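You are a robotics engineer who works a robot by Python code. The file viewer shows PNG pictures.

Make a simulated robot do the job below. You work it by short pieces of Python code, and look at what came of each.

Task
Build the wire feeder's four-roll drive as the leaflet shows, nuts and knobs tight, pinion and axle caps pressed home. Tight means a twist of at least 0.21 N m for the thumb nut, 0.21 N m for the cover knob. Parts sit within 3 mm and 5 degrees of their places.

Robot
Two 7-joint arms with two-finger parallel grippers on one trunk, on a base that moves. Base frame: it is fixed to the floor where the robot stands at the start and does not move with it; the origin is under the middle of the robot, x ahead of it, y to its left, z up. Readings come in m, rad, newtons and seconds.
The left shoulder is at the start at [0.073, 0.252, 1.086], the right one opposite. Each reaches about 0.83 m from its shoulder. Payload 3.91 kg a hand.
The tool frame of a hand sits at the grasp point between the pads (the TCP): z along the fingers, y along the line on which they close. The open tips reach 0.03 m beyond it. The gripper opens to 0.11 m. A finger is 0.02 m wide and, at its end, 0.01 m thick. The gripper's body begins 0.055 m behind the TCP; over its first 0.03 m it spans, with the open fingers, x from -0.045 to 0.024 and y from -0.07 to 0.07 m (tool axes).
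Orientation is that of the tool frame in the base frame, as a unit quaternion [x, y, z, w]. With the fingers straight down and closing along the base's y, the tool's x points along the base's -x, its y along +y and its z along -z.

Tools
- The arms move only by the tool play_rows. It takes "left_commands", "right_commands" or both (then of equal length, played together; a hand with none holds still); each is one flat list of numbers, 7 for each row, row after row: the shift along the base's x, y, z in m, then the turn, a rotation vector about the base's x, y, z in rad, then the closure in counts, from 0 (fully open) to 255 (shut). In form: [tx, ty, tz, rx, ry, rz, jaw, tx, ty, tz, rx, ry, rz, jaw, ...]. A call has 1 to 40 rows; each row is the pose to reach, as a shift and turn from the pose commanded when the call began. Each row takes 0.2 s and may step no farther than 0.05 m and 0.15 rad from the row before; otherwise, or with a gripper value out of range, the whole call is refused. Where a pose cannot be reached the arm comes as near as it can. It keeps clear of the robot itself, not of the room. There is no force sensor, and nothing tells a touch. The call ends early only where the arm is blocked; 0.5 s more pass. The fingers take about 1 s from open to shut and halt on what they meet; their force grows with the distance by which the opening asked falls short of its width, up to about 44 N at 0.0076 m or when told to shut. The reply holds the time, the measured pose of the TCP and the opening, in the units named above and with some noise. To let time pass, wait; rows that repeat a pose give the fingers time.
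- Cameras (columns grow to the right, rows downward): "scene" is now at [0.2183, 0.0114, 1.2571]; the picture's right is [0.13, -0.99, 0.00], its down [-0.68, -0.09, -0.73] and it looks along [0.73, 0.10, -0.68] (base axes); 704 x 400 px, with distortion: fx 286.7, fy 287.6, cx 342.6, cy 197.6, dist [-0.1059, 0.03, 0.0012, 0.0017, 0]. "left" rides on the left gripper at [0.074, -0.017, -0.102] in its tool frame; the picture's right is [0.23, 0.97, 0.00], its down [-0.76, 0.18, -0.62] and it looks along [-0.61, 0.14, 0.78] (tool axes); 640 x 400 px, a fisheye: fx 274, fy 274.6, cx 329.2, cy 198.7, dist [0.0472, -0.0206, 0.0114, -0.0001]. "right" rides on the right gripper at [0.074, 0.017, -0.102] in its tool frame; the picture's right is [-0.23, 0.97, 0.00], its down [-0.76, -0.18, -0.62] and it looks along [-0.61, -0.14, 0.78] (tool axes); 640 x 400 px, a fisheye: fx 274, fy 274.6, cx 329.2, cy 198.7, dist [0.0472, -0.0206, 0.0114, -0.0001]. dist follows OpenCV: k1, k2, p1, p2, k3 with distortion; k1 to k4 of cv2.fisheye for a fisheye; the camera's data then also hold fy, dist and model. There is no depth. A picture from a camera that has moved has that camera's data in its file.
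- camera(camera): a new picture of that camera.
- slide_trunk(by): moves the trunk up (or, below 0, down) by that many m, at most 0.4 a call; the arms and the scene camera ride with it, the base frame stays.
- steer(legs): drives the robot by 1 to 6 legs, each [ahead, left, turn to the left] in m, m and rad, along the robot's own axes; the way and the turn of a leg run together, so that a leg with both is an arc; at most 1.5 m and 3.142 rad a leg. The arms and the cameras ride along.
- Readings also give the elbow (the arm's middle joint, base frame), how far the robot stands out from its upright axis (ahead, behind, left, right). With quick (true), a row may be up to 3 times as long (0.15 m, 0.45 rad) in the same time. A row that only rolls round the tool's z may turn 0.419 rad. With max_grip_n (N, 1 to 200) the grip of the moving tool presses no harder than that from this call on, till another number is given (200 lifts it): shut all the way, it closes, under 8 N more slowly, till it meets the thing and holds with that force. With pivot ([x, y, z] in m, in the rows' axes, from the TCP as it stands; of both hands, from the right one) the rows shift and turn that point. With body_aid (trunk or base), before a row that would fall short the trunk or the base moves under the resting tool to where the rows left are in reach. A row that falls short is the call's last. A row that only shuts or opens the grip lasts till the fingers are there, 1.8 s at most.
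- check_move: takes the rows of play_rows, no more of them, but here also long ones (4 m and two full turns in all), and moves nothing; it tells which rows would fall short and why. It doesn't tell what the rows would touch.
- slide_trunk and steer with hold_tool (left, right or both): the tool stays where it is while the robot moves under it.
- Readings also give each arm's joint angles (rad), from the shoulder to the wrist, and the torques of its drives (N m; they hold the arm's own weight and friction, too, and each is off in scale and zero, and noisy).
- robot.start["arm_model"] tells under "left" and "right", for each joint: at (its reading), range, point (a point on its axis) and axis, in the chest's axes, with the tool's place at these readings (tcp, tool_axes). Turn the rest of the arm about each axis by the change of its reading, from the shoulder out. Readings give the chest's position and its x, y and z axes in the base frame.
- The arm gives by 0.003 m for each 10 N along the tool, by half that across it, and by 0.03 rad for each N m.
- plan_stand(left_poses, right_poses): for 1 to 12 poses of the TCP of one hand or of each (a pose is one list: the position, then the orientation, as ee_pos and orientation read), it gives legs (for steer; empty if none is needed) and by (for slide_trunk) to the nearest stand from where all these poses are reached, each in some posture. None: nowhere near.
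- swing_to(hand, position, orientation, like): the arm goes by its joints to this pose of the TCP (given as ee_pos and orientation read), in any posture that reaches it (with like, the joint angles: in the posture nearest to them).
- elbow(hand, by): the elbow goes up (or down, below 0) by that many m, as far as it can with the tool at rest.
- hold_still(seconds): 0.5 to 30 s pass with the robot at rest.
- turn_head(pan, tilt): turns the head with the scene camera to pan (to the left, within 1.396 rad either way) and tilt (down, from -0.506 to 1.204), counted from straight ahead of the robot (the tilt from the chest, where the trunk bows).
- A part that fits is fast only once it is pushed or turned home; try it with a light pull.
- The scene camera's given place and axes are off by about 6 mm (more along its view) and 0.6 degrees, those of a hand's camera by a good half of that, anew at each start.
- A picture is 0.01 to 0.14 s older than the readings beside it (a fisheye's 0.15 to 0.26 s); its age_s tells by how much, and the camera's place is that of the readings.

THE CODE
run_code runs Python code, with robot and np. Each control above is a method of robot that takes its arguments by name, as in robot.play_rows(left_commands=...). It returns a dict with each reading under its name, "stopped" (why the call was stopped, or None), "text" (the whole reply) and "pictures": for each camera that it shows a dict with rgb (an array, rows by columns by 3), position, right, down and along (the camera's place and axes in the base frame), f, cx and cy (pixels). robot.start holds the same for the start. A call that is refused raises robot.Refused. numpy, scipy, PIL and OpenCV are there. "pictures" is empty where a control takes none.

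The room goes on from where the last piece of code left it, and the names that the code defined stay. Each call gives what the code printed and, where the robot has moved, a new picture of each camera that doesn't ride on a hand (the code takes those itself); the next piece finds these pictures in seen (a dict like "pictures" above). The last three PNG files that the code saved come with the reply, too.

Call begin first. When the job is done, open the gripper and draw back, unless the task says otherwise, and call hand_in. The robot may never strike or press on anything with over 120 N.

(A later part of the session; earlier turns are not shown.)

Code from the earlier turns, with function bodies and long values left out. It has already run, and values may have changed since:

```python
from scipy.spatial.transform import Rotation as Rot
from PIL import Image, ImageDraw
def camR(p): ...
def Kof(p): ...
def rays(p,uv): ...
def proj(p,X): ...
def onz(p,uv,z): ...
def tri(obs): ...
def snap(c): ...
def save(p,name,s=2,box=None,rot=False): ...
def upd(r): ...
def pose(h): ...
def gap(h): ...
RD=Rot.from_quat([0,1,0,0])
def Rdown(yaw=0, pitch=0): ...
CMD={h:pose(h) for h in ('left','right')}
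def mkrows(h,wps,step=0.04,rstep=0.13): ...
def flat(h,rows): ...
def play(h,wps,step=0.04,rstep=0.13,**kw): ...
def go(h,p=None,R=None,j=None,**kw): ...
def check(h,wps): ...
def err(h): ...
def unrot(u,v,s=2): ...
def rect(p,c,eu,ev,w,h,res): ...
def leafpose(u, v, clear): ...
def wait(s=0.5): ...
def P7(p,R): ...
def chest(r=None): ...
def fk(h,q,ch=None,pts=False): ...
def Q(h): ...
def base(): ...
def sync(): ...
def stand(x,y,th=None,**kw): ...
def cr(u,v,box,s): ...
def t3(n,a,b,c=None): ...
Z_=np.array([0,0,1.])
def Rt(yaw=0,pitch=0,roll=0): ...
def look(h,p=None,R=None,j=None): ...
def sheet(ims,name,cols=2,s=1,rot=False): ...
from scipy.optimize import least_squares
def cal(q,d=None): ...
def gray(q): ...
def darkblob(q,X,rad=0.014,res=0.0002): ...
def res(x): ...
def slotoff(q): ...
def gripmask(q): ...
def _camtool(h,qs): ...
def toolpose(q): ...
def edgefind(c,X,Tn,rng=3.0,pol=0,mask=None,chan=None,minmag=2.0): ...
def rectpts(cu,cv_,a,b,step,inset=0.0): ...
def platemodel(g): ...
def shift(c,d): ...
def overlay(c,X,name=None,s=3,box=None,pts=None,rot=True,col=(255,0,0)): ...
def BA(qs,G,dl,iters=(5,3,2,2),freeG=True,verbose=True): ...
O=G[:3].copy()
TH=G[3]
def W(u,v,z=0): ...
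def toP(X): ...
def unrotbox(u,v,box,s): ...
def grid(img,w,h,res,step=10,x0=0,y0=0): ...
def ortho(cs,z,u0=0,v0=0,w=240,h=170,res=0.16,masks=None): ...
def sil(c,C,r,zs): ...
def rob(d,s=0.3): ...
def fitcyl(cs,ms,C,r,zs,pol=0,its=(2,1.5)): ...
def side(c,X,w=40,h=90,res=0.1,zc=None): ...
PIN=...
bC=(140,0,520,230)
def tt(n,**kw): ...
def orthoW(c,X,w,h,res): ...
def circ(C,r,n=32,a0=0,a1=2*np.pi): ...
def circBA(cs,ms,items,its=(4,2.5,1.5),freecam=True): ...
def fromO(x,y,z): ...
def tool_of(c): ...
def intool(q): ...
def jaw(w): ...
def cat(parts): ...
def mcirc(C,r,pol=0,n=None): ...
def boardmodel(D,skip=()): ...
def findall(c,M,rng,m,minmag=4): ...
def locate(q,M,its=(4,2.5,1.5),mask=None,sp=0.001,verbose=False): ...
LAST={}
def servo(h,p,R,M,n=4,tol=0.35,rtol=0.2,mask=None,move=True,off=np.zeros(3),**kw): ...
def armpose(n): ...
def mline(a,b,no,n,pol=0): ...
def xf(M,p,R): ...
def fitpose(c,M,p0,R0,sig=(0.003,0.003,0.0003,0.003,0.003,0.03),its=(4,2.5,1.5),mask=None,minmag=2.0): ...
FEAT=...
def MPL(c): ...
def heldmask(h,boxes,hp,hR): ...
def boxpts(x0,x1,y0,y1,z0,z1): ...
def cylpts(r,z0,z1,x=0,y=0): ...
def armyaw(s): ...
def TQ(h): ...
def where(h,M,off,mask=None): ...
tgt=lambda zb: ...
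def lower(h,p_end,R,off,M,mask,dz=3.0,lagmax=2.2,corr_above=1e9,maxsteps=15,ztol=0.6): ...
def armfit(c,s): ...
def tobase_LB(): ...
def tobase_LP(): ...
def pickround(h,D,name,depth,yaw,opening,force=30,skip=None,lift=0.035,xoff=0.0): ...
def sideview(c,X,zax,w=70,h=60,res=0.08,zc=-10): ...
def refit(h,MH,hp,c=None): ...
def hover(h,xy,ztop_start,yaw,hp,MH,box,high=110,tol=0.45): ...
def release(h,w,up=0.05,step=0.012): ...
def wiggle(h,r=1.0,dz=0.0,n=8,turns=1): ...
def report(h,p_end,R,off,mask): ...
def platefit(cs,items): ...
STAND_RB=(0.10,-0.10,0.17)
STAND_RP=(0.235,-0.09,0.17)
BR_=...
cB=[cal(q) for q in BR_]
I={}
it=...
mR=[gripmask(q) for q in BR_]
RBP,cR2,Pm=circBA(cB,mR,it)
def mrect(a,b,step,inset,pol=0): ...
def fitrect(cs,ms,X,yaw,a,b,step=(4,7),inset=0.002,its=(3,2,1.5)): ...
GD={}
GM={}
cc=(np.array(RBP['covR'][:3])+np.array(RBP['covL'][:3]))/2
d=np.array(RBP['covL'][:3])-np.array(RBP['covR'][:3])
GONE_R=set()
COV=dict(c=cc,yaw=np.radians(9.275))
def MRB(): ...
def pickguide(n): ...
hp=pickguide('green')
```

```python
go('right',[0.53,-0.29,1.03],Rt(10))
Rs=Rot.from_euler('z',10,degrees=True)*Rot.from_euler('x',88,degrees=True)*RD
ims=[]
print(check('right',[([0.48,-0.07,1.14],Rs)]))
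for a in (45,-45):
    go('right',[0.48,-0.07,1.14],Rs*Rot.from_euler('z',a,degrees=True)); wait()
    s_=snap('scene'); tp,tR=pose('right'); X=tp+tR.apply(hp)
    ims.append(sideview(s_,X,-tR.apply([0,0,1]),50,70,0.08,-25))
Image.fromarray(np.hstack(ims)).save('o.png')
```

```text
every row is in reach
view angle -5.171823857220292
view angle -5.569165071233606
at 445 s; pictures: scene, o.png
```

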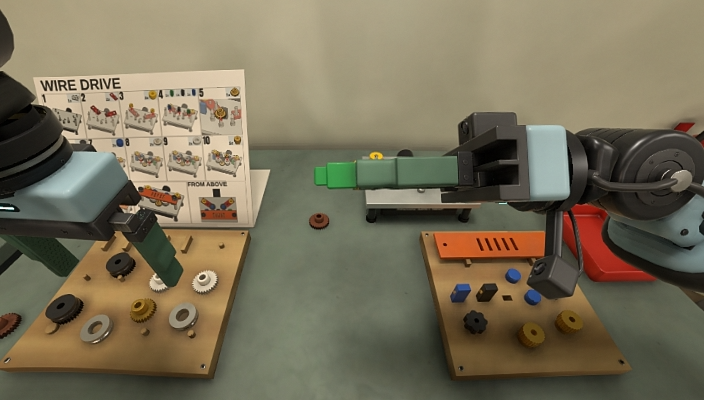

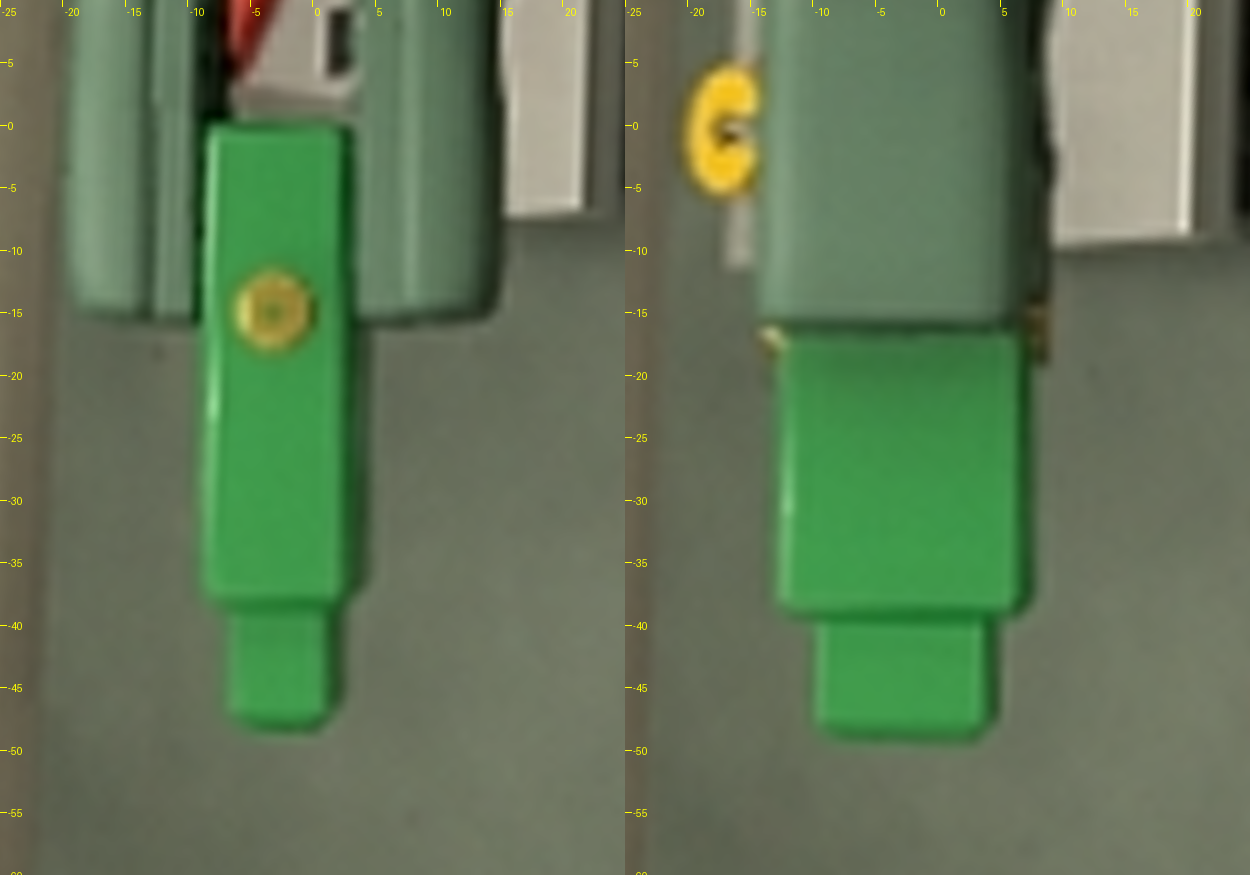

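```python
go('right',[0.50,-0.22,1.08],Rt(10)); go('right',[0.50,-0.25,1.07],Rt(-80))
stand(*STAND_RP); LAST['rightbias']=0
# guide, own frame: x away from the camera, z up, origin top centre
M_G=cat([mline([-0.0097,0.0058,-0.004],[-0.0097,0.0058,-0.036],[0,1,0],12),mline([-0.0097,-0.0058,-0.018],[-0.0097,-0.0058,-0.036],[0,-1,0],8),mline([-0.0098,-0.004,-0.0378],[-0.0098,0.004,-0.0378],[-1,0,0],8),mline([0.0097,-0.003,-0.0002],[0.0097,0.003,-0.0002],[1,0,0],6)])
GB=[boxpts(-11,11,-6,6,-48,0)]
def guidehover(slot,hp):
    h='right'; R=Rt(np.degrees(TH)-90); xy=PIN[slot]; tgt=lambda z: W(*xy,z); hm=heldmask(h,GB,hp,RD)
    a=check(h,[(tgt(150)-R.apply(hp),R),(tgt(38)-R.apply(hp),R)])
    if not a.startswith('every'): print(a); raise Exception('reach')
    go(h,tgt(150)-R.apply(hp),R)
    c=servo(h,tgt(62),R,MPL,mask=hm,off=hp,tol=0.8,n=2,step=0.025,rtol=0.35)
    ct=intool(c); p,Rg=fitpose(ct,M_G,hp,RD,sig=(0.0005,0.0005,0.0003,0.005,0.01,0.001),its=(2.5,1.5))
    tip=p+Rg.apply([0,0,-0.048]); print('tip',tip*1000)
    a=overlay(ct,xf(M_G,p,Rg)[0],None,5,box=(260,60,410,230)); b=overlay(c,c['pts'],None,5,box=(250,60,410,230)); sheet([np.hstack([a,b])],'held',1)
    return tip,hm,R
tip,hm,R=guidehover('slotR',hp)
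```

```text
base [ 0.2336 -0.0919  0.17  ]
 servo [ 0.92 -0.29  1.77] [ 0.12  0.15 -0.25] (79, 95, 0.13)
 servo [-0.2  -0.38  0.58] [ 0.07  0.17 -0.27] (80, 95, 0.12)
  pose fit [-0.13  0.73 14.45] [ 0.01  0.66 -0.  ] 22 32 0.28
tip [ 0.4264  0.7245 62.4502]
at 458 s; pictures: scene, held.png
```

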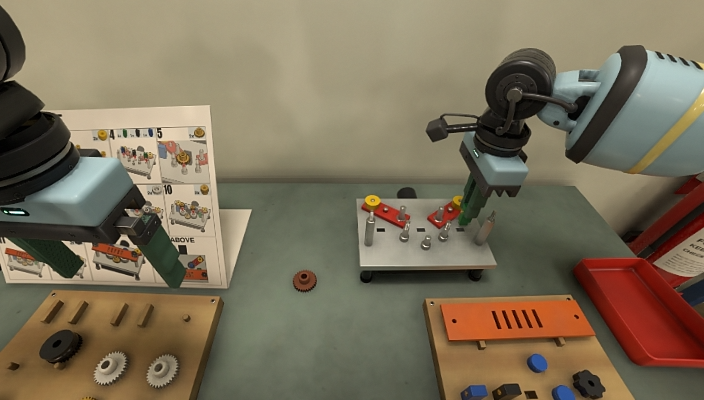

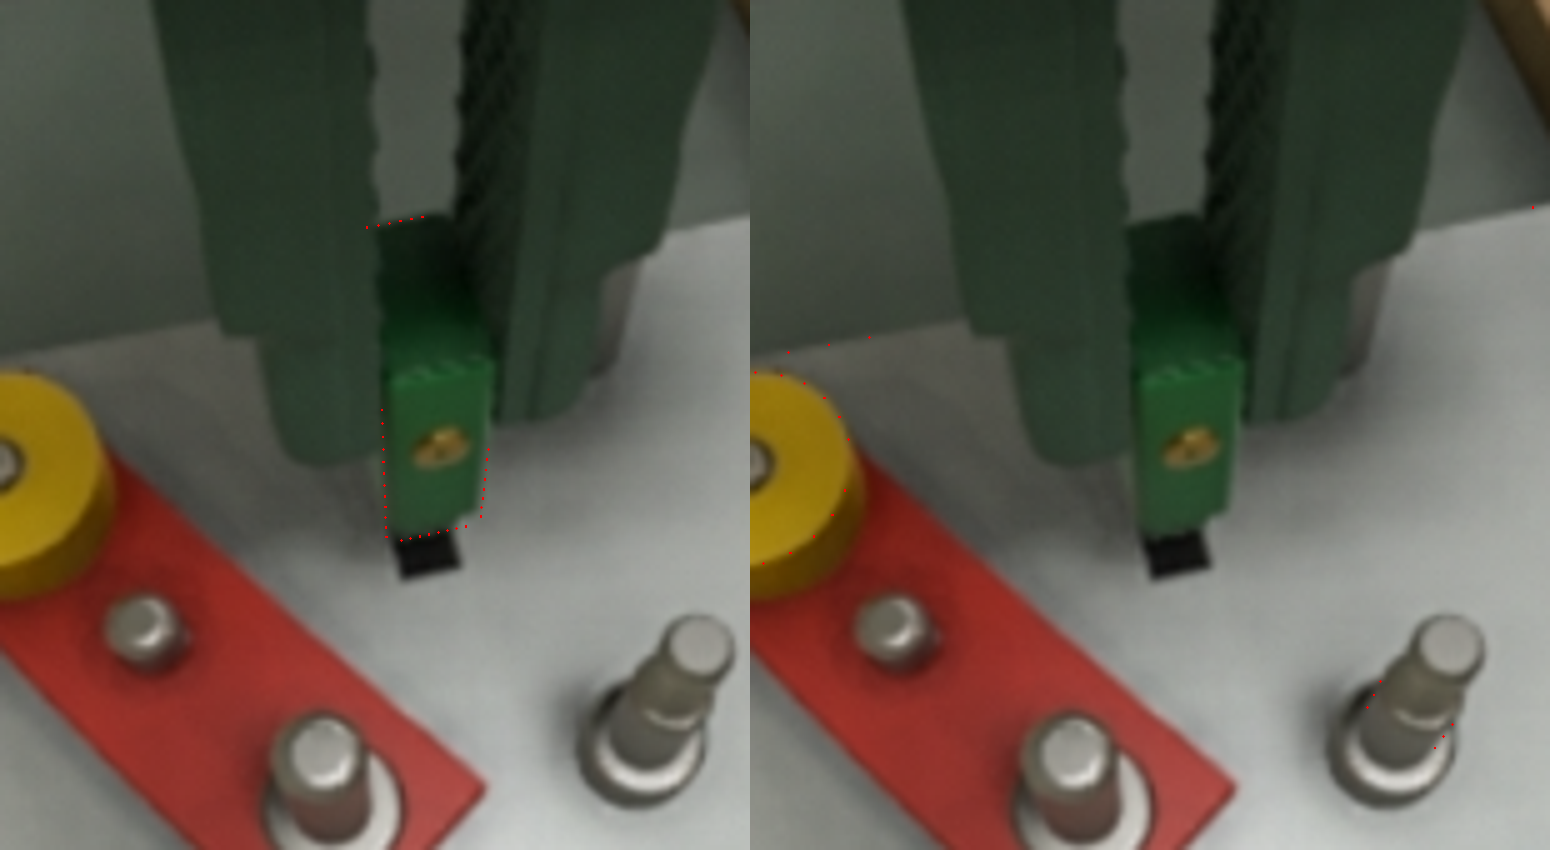

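```python
ct=intool(LAST['right']); ct['rgb']=np.clip((ct['rgb']/255.)**0.6*255,0,255).astype(np.uint8)
im=rect(ct,np.array([0.0096,0,0.038]),[0,-1,0],[0,0,-1],0.044,0.066,0.00007); im=grid(im,44,66,0.07,2,0,-38)
I_=Image.fromarray(im); d=ImageDraw.Draw(I_)
for y in(-6,0,6):
    for z in range(0,I_.height,12): d.point(((22+y)/0.07,z),fill=(255,0,0))
I_.save('o.png')
```

```text
at 458 s; pictures: o.png
```

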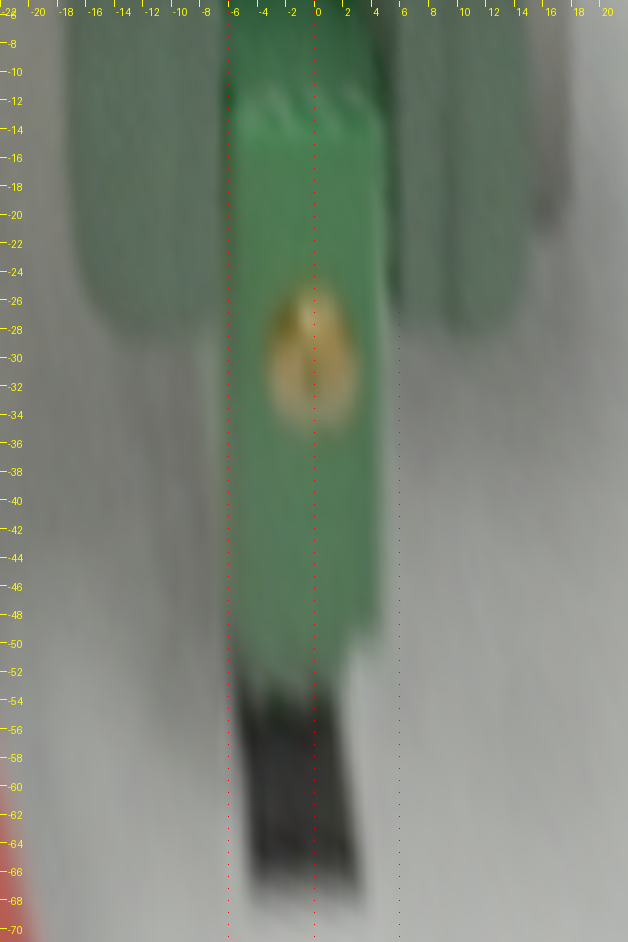

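```python
YC={'right':0.0005,'left':0.0002}
def insert(h,xy,z_start,z_end,R,off,hm,tol=0.55,dz=2.5,tries=3,wig=1.0):
    c=servo(h,W(*xy,z_start),R,MPL,mask=hm,off=off,tol=tol,n=4,rtol=0.35)
    pe=W(*xy,z_end)
    for k in range(tries):
        if lower(h,pe,R,off,MPL,hm,dz=dz,lagmax=2.2): return True
        X0=report(h,pe,R,off,hm); wiggle(h,wig,0.3); X=report(h,pe,R,off,hm)
        if (X0-X)[2]<0.001: print('still stuck'); return False
    return False
off=np.array([hp[0]+0.0001,YC['right'],hp[2]])
ok=insert('right',PIN['slotR'],50.5,38.0,R,off,hm); print(ok)
c=LAST['right']; overlay(c,c['pts'],'o',3)
```

```text
servo [ 0.15  0.51 -0.82] [ 0.11  0.09 -0.25] (81, 95, 0.14)
 servo [-0.68 -0.66  0.08] [ 0.18  0.18 -0.28] (79, 96, 0.15)
 servo [-0.7  -0.7   0.03] [-0.39  0.09  0.24] (82, 95, 0.15)
 servo [ 0.04 -0.38  0.3 ] [ 0.3  -0.48  0.29] (83, 96, 0.18)
 servo [ 0.12  0.44 -0.7 ] [ 0.16  0.11 -0.28] (83, 95, 0.16)
 down: err [-0.08 -0.37 10.07] lag -0.6 tilt [-0.14 -0.18  0.29] (81, 95, 0.15) [18.28 -1.    7.84  0.02 -0.03 -0.06 -0.1 ]
 down: err [-0.65 -0.41  9.22] lag 1.1 tilt [ 0.05 -0.39  0.31] (82, 96, 0.11) [16.12 -0.41  6.9   0.49 -0.02 -0.05 -0.08]
 down: err [-0.39 -0.08  6.37] lag 0.7 tilt [ 0.24 -0.49  0.28] (79, 95, 0.14) [17.13  0.3   6.87  0.4   0.13  0.49 -0.1 ]
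 down: err [-0.18 -0.11  3.51] lag 0.4 tilt [ 0.26 -0.29  0.29] (83, 97, 0.17) [17.38 -0.08  6.99 -0.17 -0.19  0.48 -0.11]
 down: err [-0.13  0.05  1.1 ] lag 0.5 tilt [ 0.05 -0.23  0.23] (81, 96, 0.18) [18.69 -1.01  7.6   0.03 -0.09  0.15 -0.11]
 down: err [-0.14  0.12  0.34] lag 0.9 tilt [ 0.03 -0.25  0.26] (80, 96, 0.17) [17.99 -1.25  7.47  0.12 -0.04 -0.02 -0.1 ]
True
at 469 s; pictures: scene, o.png
```

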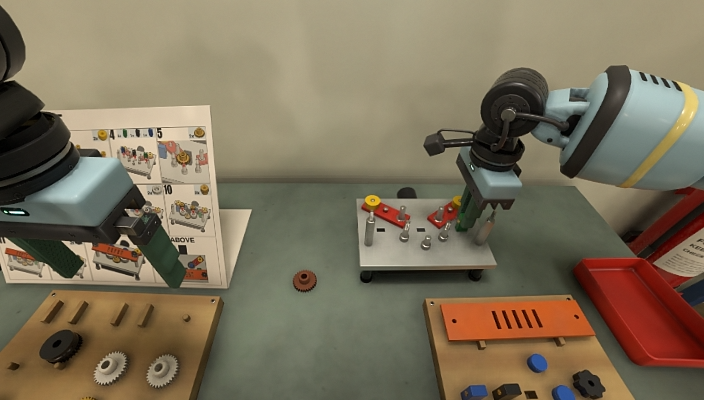

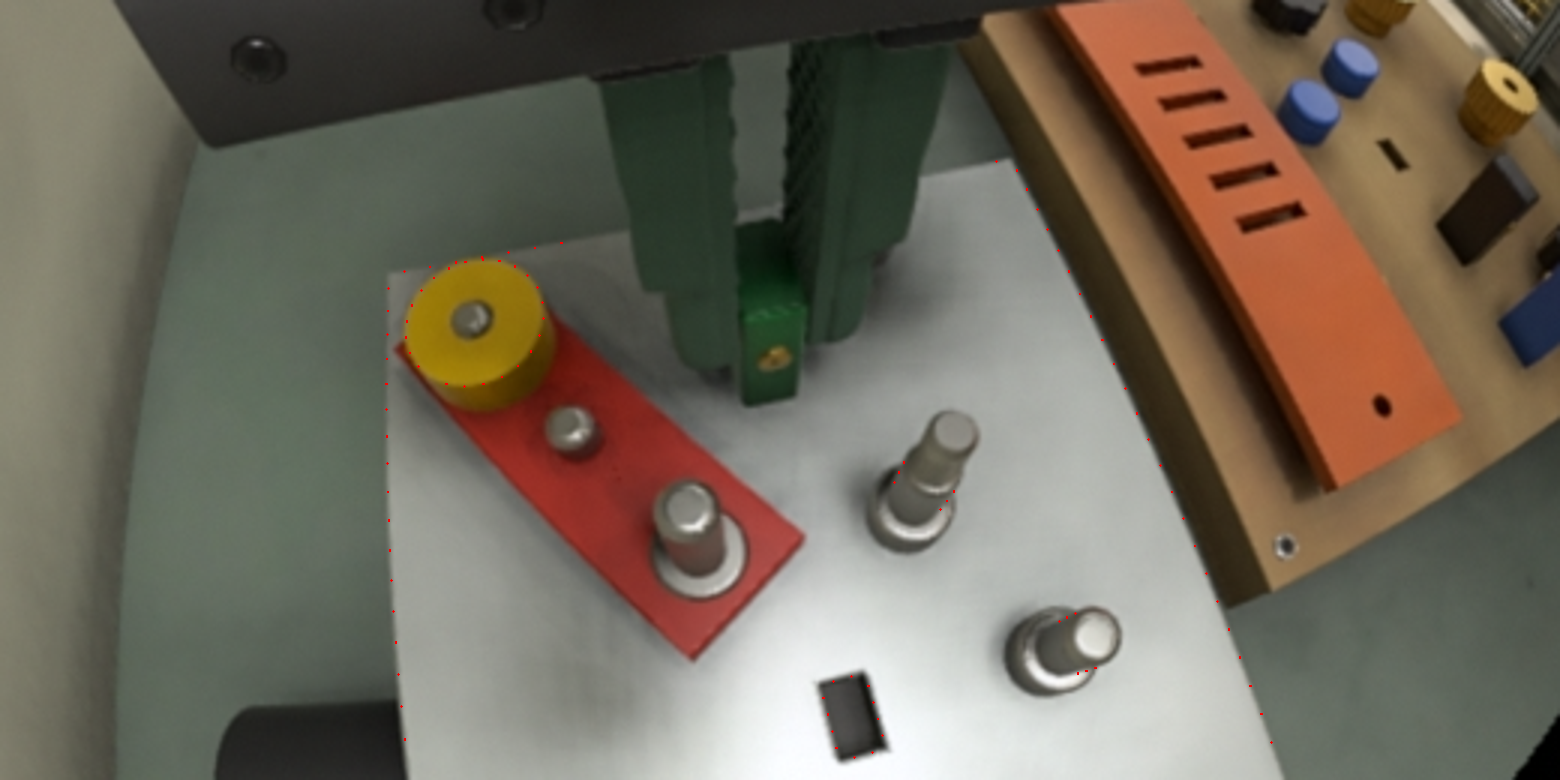

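```python
_servo=servo
def servo(h,p,R,M,**kw):
    kw['rtol']=max(kw.get('rtol',0.5),0.5); return _servo(h,p,R,M,**kw)
def seat(h,pe,R,off,hm,d=2.5):
    go(h,CMD[h][0]-Z_*d/1000); report(h,pe,R,off,hm); go(h,CMD[h][0]+Z_*d/1000)
def tobase_RB():
    go('right',[*CMD['right'][0][:2],max(CMD['right'][0][2],1.05)]); go('right',[0.66,-0.24,1.06],Rt(-60)); stand(*STAND_RB); LAST['rightbias']=0
def tobase_RP():
    go('right',[*CMD['right'][0][:2],1.02]); go('right',[0.52,-0.26,1.07]); stand(*STAND_RP); LAST['rightbias']=0
seat('right',W(*PIN['slotR'],38),R,off,hm); release('right',22,0.04); FEAT['slots'].discard('slotR')
tobase_RB(); hp=pickguide('black'); tobase_RP()
tip,hm,R=guidehover('slotM',hp+[0,YC['right'],0])
off=np.array([hp[0]+0.0001,YC['right'],hp[2]])
ok=insert('right',PIN['slotM'],50.5,38.0,R,off,hm); print(ok)
c=LAST['right']; overlay(c,c['pts'],'o',3)
```

```text
err [-0.27  0.12  0.34] tilt [ 0.02 -0.44  0.23] (80, 96, 0.17) [15.16 -1.02  5.83  0.91  0.33 -0.03 -0.1 ]
base [ 0.1001 -0.1016  0.177 ]
 servo [-1.56 -0.96 -2.36] [ 0.08  0.13 -0.2 ] (48, 89, 0.44)
 servo [-0.58  0.13  0.33] [ 0.1   0.15 -0.31] (51, 88, 0.45)
 servo [ 1.56 -1.27 -0.03] [ 0.12  0.07 -0.29] (37, 65, 0.46)
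 servo [0.09 1.37 0.93] [ 0.06  0.14 -0.31] (42, 69, 0.41)
 servo [-0.77  0.16  0.86] [ 0.04  0.09 -0.34] (38, 66, 0.45)
 servo [ 0.1  -0.87 -0.64] [ 0.16  0.15 -0.31] (40, 70, 0.42)
gap 0.011
fit (45, 71, 0.36) [-0.4  0.6  0.5] [-0.09  0.04  0.23]
top in tool [-0.0971 -0.453  14.8372] [14.2  -1.19  6.99  0.41 -0.03 -0.07 -0.1 ]
[14.21 -1.47  7.3   0.33 -0.04 -0.04 -0.1 ]
[14.   -1.4   6.74  0.8   0.02 -0.03 -0.08]
[14.29 -1.31  7.03 -0.06  0.03 -0.01 -0.13]
gap 0.011
base [ 0.2293 -0.089   0.176 ]
 servo [ 1.61 -1.91  0.08] [ 0.11  0.14 -0.12] (74, 85, 0.19)
 servo [1.14 0.63 0.03] [ 0.11  0.13 -0.11] (73, 84, 0.18)
 servo [ 0.1   0.55 -0.06] [ 0.11  0.22 -0.11] (76, 88, 0.16)
  pose fit [ 0.62  0.72 15.12] [-0.5   0.17 -0.01] 24 34 0.39
tip [ 0.7641  1.1364 63.1196]
 servo [-1.42  0.92  0.28] [ 0.11  0.19 -0.13] (69, 80, 0.14)
 servo [ 0.84 -0.59  0.13] [ 0.07  0.16 -0.12] (71, 82, 0.16)
 servo [ 0.82 -0.61  0.16] [ 0.08  0.15 -0.12] (69, 82, 0.16)
 servo [-0.85 -0.71 -0.15] [ 0.09  0.16 -0.08] (69, 81, 0.18)
 servo [-0.94  0.27 -0.06] [ 0.05  0.15 -0.1 ] (68, 80, 0.15)
 down: err [-0.12 -0.39 10.42] lag 0.4 tilt [-0.05 -0.19  0.13] (71, 78, 0.14) [19.01 -0.26  7.74 -0.35 -0.03 -0.07 -0.1 ]
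 down: err [ 0.07 -0.26  7.98] lag 0.4 tilt [-0.04 -0.16  0.12] (64, 78, 0.14) [18.77 -0.05  7.66 -0.14 -0.06 -0.01 -0.1 ]
 down: err [0.53 0.48 5.2 ] lag 0.2 tilt [-0.12 -0.15  0.12] (69, 76, 0.14) [19.04 -0.12  7.84 -0.07 -0.03 -0.14 -0.1 ]
 down: err [0.55 0.4  3.66] lag 1.1 tilt [-0.07 -0.12  0.12] (67, 77, 0.17) [19.04 -0.19  7.79 -0.2  -0.04 -0.07 -0.11]
 down: err [ 0.55 -0.18  1.21] lag 1.2 tilt [-0.07 -0.17  0.13] (66, 77, 0.17) [19.16 -0.98  7.71 -0.25 -0.07 -0.01 -0.1 ]
 down: err [ 0.58 -0.12  0.05] lag 1.2 tilt [-0.08 -0.13  0.15] (66, 77, 0.16) [19.16 -0.6   7.77 -0.1  -0.04 -0.06 -0.1 ]
True
at 511 s; pictures: scene, held.png, o.png
```

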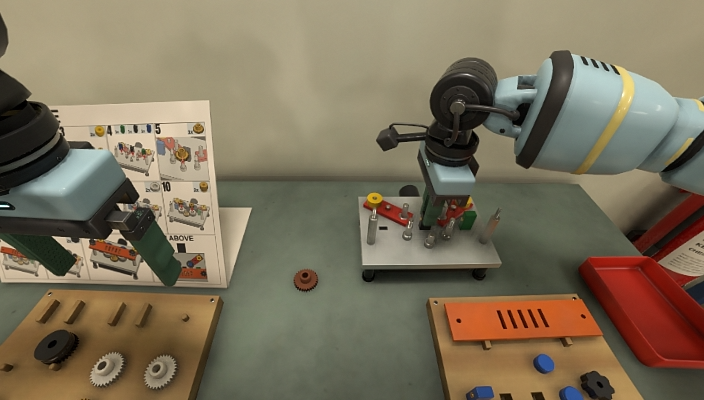

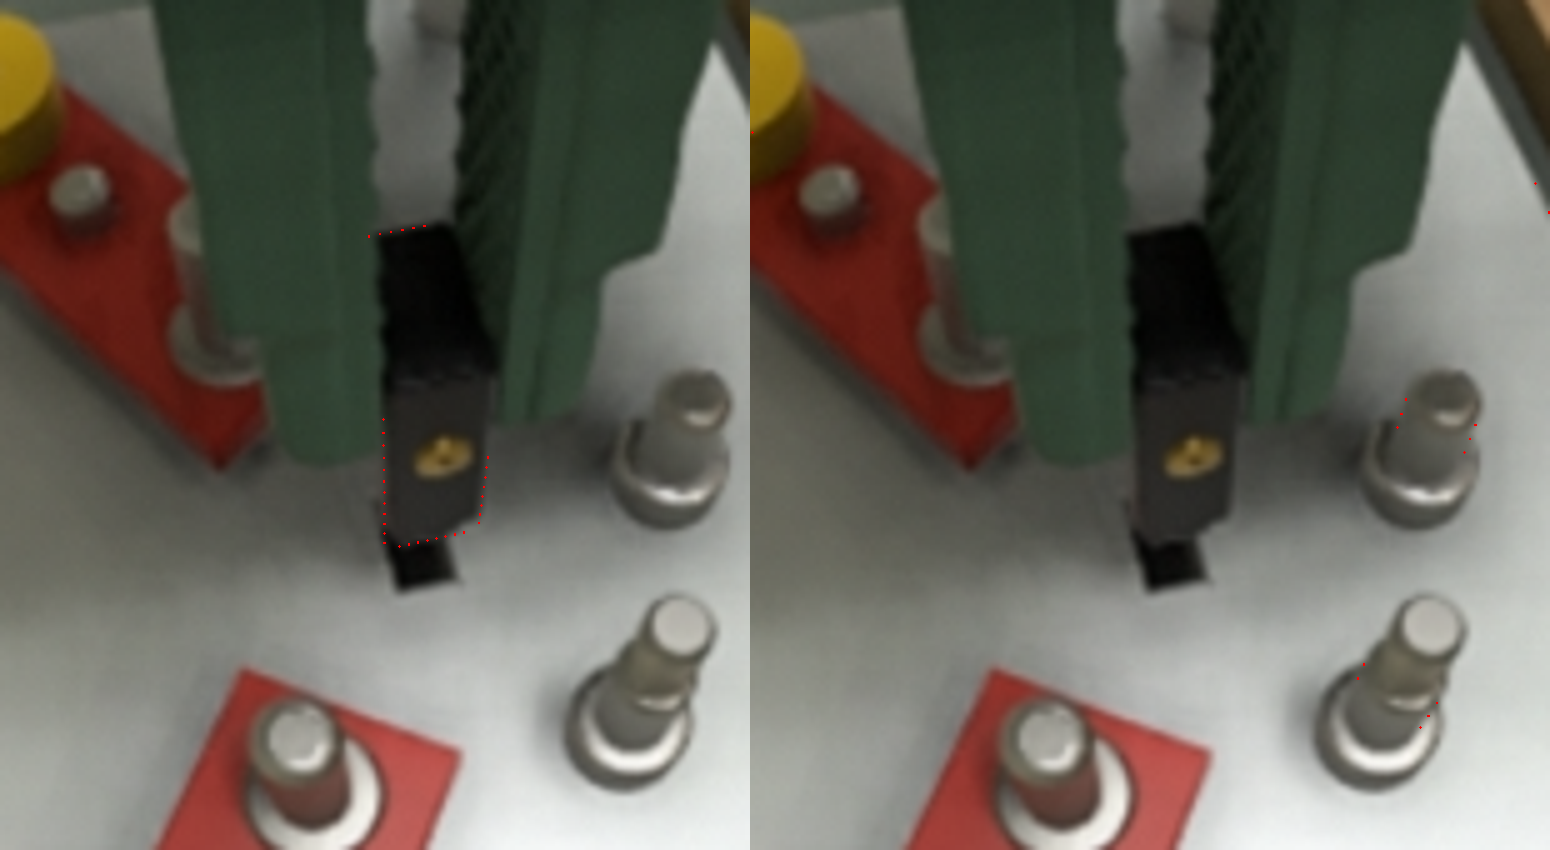

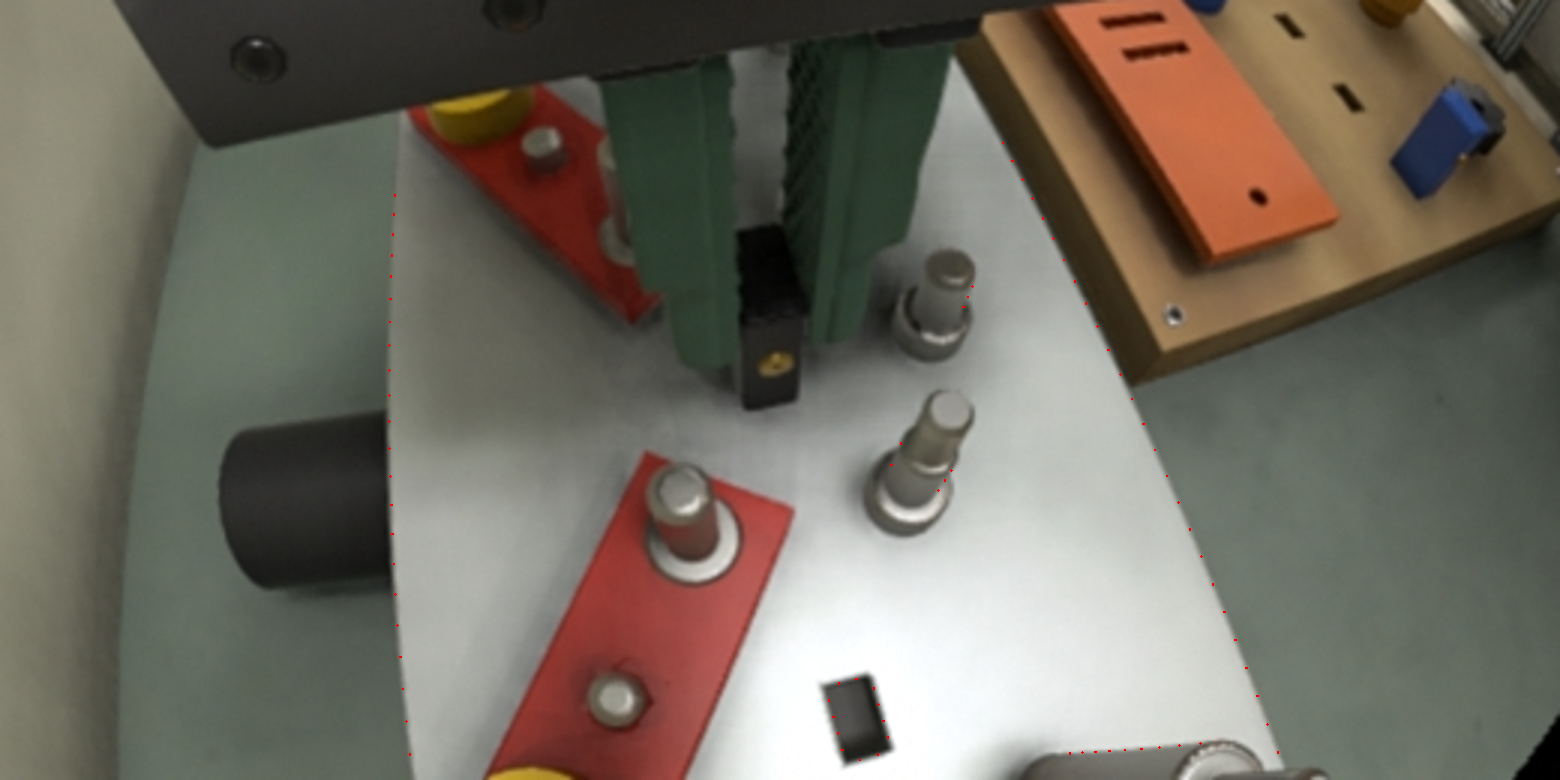

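```python
seat('right',W(*PIN['slotM'],38),R,off,hm); release('right',22,0.04); FEAT['slots'].discard('slotM')
xc,Mc=fitrect(cR2,mR,cc,COV['yaw'],0.054,0.219,step=(8,30),inset=0.004)
GM['cover']=Mc; Rc=Rot.from_euler('z',xc[3]); CS=[]
for k in range(5):
    x,M=fitrect(cR2,mR,xc[:3]+Rc.apply([0,(k-2)*0.014,0]),xc[3],0.028,0.005,step=(6,1),inset=0.0025,its=(2,1.5)); GM[f'cs{k}']=M; CS.append(x); print(Rc.inv().apply(x[:3]-xc[:3])*1000)
tobase_RB(); hp=pickguide('blue'); tobase_RP()
tip,hm,R=guidehover('slotL',hp+[0,YC['right'],0])
off=np.array([hp[0]+0.0001,YC['right'],hp[2]])
ok=insert('right',PIN['slotL'],50.5,38.0,R,off,hm); print(ok)
c=LAST['right']; overlay(c,c['pts'],'o',3)
```

```text
err [ 0.57 -0.15  0.02] tilt [-0.   -0.18  0.14] (67, 77, 0.15) [16.24 -0.89  6.07  0.14 -0.03 -0.21 -0.11]
[ 0.6502 -0.2836  0.8826] 9.54 [ 54.  219.4] 432 0.10885796645220534
[ 0.6415 -0.3972  0.8823] 9.41 [  29.6 -162.7] 37 0.08158779196172397
[ -27.3614 -110.5886   -0.3444]
[ 0.6528 -0.2994  0.8827] 9.48 [27.4  5.4] 101 0.13833757751872425
[ -0.0485 -16.004    0.0454]
[ 0.6501 -0.2837  0.8827] 9.59 [27.4  5.4] 101 0.12471289667477174
[-0.0862 -0.0849  0.0971]
[ 0.6475 -0.268   0.8827] 9.4 [27.4  5.5] 101 0.13552448119411614
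[-0.0152 15.813   0.056 ]
[ 0.6243 -0.2717  0.8823] 9.33 [31.5 26.5] 85 0.088324511036313
[-23.5738  16.0172  -0.357 ]
base [ 0.1055 -0.0989  0.177 ]
 servo [ 0.33  2.07 -1.96] [ 0.14 -0.18 -0.07] (66, 82, 0.17)
 servo [-0.03 -1.16  0.11] [ 0.13 -0.14 -0.02] (55, 70, 0.14)
 servo [-0.09 -1.07  0.1 ] [ 0.12 -0.15 -0.03] (55, 72, 0.12)
 servo [ 1.43 -0.59  1.77] [ 0.04 -0.19  0.05] (40, 56, 0.18)
 servo [-0.62 -0.88 -0.61] [ 0.15 -0.12  0.01] (40, 53, 0.21)
 servo [-0.58 -0.17 -0.63] [ 0.1  -0.11  0.06] (39, 54, 0.19)
 servo [ 0.16  0.33 -0.37] [ 0.14 -0.16 -0.03] (40, 59, 0.22)
gap 0.011
fit (33, 45, 0.16) [-0.1  0.5  0.8] [0.01 0.01 0.06]
top in tool [ 0.4716  0.16   14.3465] [14.9  -0.63  7.06  0.49 -0.03 -0.06 -0.09]
[14.96 -0.25  7.01  0.56  0.03 -0.03 -0.11]
[14.37 -1.17  7.15  0.04 -0.08  0.02 -0.06]
[14.96 -0.98  6.99  0.22 -0.01  0.01 -0.12]
gap 0.011
base [ 0.2364 -0.091   0.178 ]
 servo [-1.44 -0.79  1.07] [ 0.1  -0.04 -0.05] (76, 77, 0.09)
 servo [ 0.29  0.61 -0.13] [-0.01 -0.04 -0.02] (76, 77, 0.1)
  pose fit [ 0.86  0.66 14.25] [0.06 0.67 0.  ] 23 30 0.17
tip [ 1.4188  0.6095 62.2477]
 servo [1.33 0.59 0.2 ] [ 0.06 -0.01 -0.06] (72, 73, 0.12)
 servo [ 0.55 -1.27 -0.49] [ 0.15 -0.06  0.02] (69, 71, 0.14)
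 servo [ 0.37 -0.2   0.55] [ 0.15 -0.06 -0.01] (69, 72, 0.11)
 down: err [0.19 0.35 9.46] lag 0.0 tilt [-0.13  0.06  0.01] (70, 71, 0.13) [19.54  0.51  7.67 -0.39 -0.04 -0.07 -0.11]
 down: err [0.17 0.24 7.36] lag 0.4 tilt [-0.11  0.02  0.  ] (68, 70, 0.14) [19.66  0.21  7.69 -0.39 -0.05 -0.05 -0.1 ]
 down: err [0.27 0.3  4.94] lag 0.5 tilt [-0.06  0.08 -0.01] (67, 68, 0.13) [19.61 -0.14  7.71 -0.35 -0.05 -0.06 -0.1 ]
 down: err [0.14 0.36 1.82] lag -0.1 tilt [-0.04  0.07 -0.02] (67, 70, 0.13) [19.85  0.38  7.76 -0.32 -0.02 -0.07 -0.1 ]
 down: err [0.33 0.34 0.4 ] lag 0.3 tilt [-0.09  0.08 -0.04] (70, 71, 0.14) [19.64 -0.41  7.65 -0.26 -0.04 -0.05 -0.1 ]
True
at 550 s; pictures: scene, held.png, o.png
```

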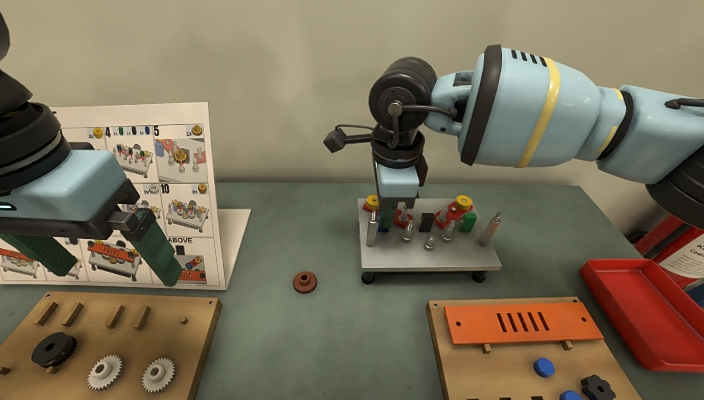

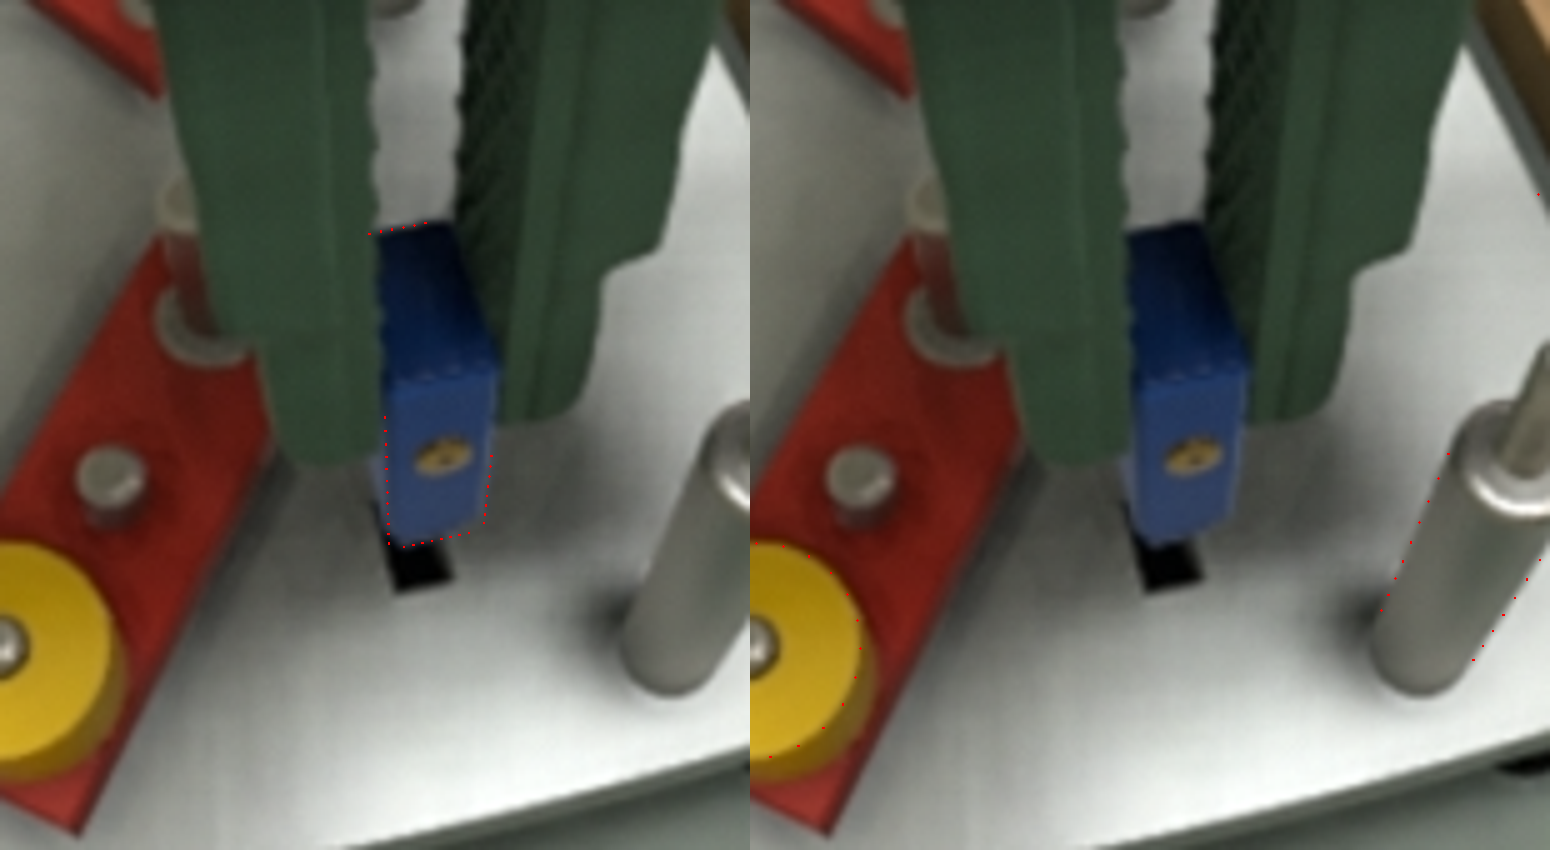

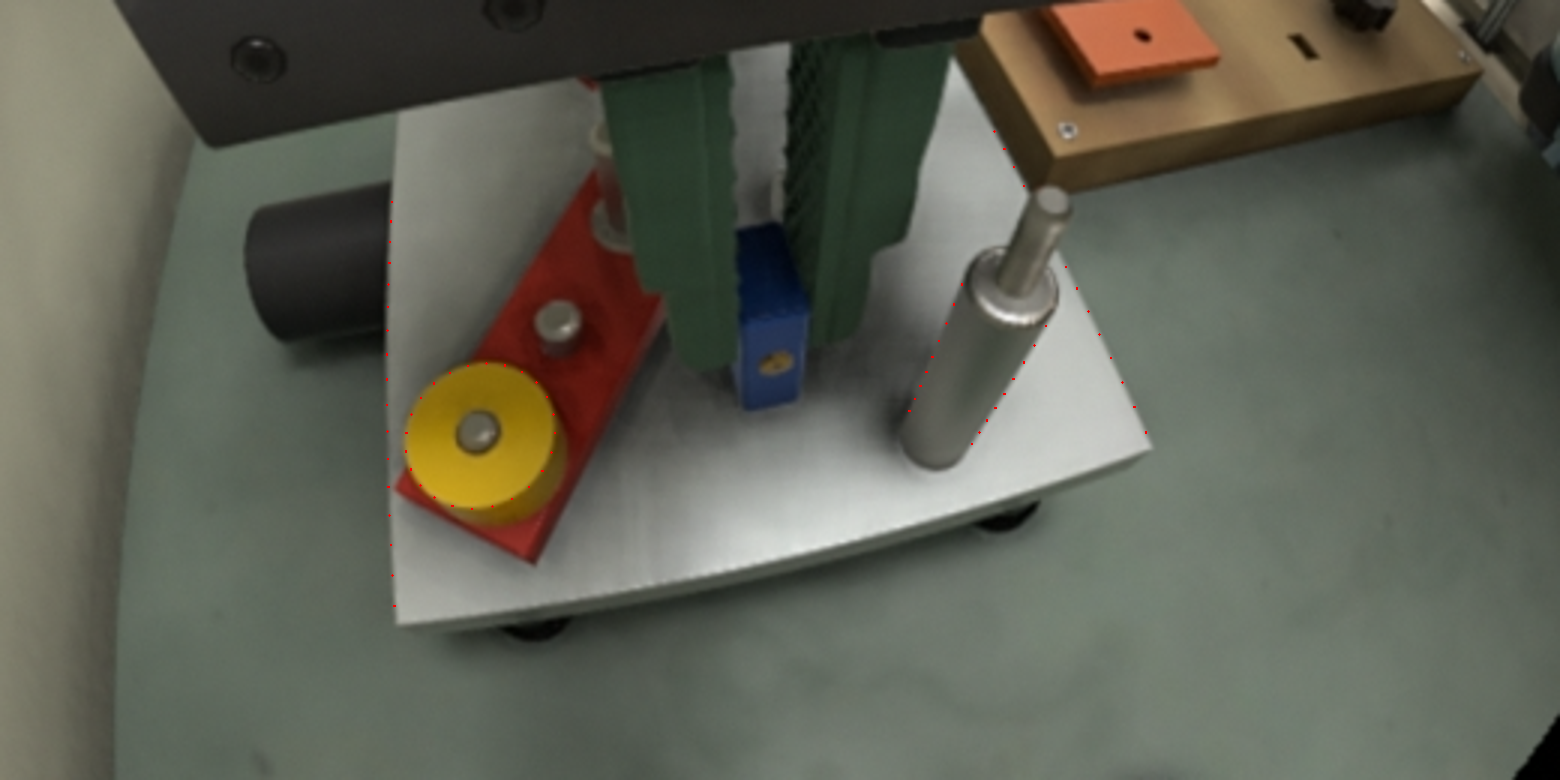

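```python
seat('right',W(*PIN['slotL'],38),R,off,hm); release('right',22,0.05); FEAT['slots'].discard('slotL')
for k in (0,4):
    x,M=fitrect(cR2,mR,xc[:3]+Rc.apply([0,(k-2)*0.016,0]),xc[3],0.0275,0.0055,step=(6,1),inset=0.0025,its=(2,1.5)); GM[f'cs{k}']=M
go('right',W(0,50,140),Rt(-80)); go('right',W(0,0,140),Rt(-80),jaw(0.11))
qs=[look('right',W(10,0,135),Rt(-80)),look('right',W(20,0,135),Rt(-30)),look('right',W(20,0,135),Rt(10)),look('right',W(-30,0,125),Rt(10,25)),look('right',W(10,0,135),Rt(55))]
cs=[locate(q,MPL,verbose=True) for q in qs]; ms=[gripmask(q) for q in qs]
for n in('slotL','slotM','slotR'):
    x,M=fitrect(cs,ms,W(*PIN[n],38),TH,0.011,0.019); print(n,toP(x[:3]).round(2)); FEAT['extra'][n]=M
for s_,sg in(('L',1),('R',-1)):
    x,k,e=fitcyl(cs+[],ms,W(17.5,sg*33.9),0.005,O[2]+np.linspace(14,33,8)/1000); print('axle',s_,toP([x[0],x[1],O[2]])[:2].round(2),round(x[2]*2000,2),k,round(e,2)); PIN['ax'+s_]=tuple(toP([x[0],x[1],O[2]])[:2])
overlay(cs[3],np.vstack([FEAT['extra'][n][0] for n in('slotL','slotM','slotR')]),'o',4,box=bC)
Image.fromarray(np.hstack([side(cs[3],W(*PIN['axL']),30,60),side(cs[3],W(*PIN['axR']),30,60),side(cs[3],W(*PIN['pin']),30,60),side(cs[3],W(*PIN['drvR']),30,60)])).save('o2.png')
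```

```text
err [ 0.35  0.41 -0.11] tilt [-0.01 -0.03 -0.04] (70, 72, 0.14) [17.2  -0.23  6.23  0.1   0.02 -0.18 -0.09]
[ 0.6554 -0.3152  0.8827] 9.56 [27.4  5.4] 87 0.10991984504544994
[ 0.6448 -0.2524  0.8827] 9.48 [27.3  5.4] 97 0.13585453728761274
fit (143, 153, 0.14) [-0.9  0.4  0.2] [ 0.03 -0.01  0.07]
fit (145, 146, 0.11) [ 0.6  0.5 -0.5] [0.08 0.01 0.1 ]
fit (129, 137, 0.12) [-0.   0.2 -0.1] [ 0.05  0.07 -0.05]
fit (139, 140, 0.1) [ 1.2  0.3 -0.1] [ 0.05  0.03 -0.03]
fit (142, 149, 0.09) [-1.4 -0.1  0.2] [-0.03  0.03  0.06]
[ 0.7748 -0.0698  0.9375] 10.14 [11.2 19.6] 100 0.2771816989287403
slotL [-2.32 71.78 37.79]
[ 0.787  -0.1406  0.9365] 9.47 [11.7 19.7] 102 0.16895972335809673
slotM [-2.27 -0.1  36.87]
[ 0.7987 -0.2117  0.9368] 9.6 [11.5 18.9] 100 0.1249801438904247
slotR [ -2.77 -72.16  37.16]
axle L [18.32 33.92] 9.93 34 0.13
axle R [ 17.13 -34.14] 10.09 56 0.14
at 564 s; pictures: scene, o.png, o2.png
```

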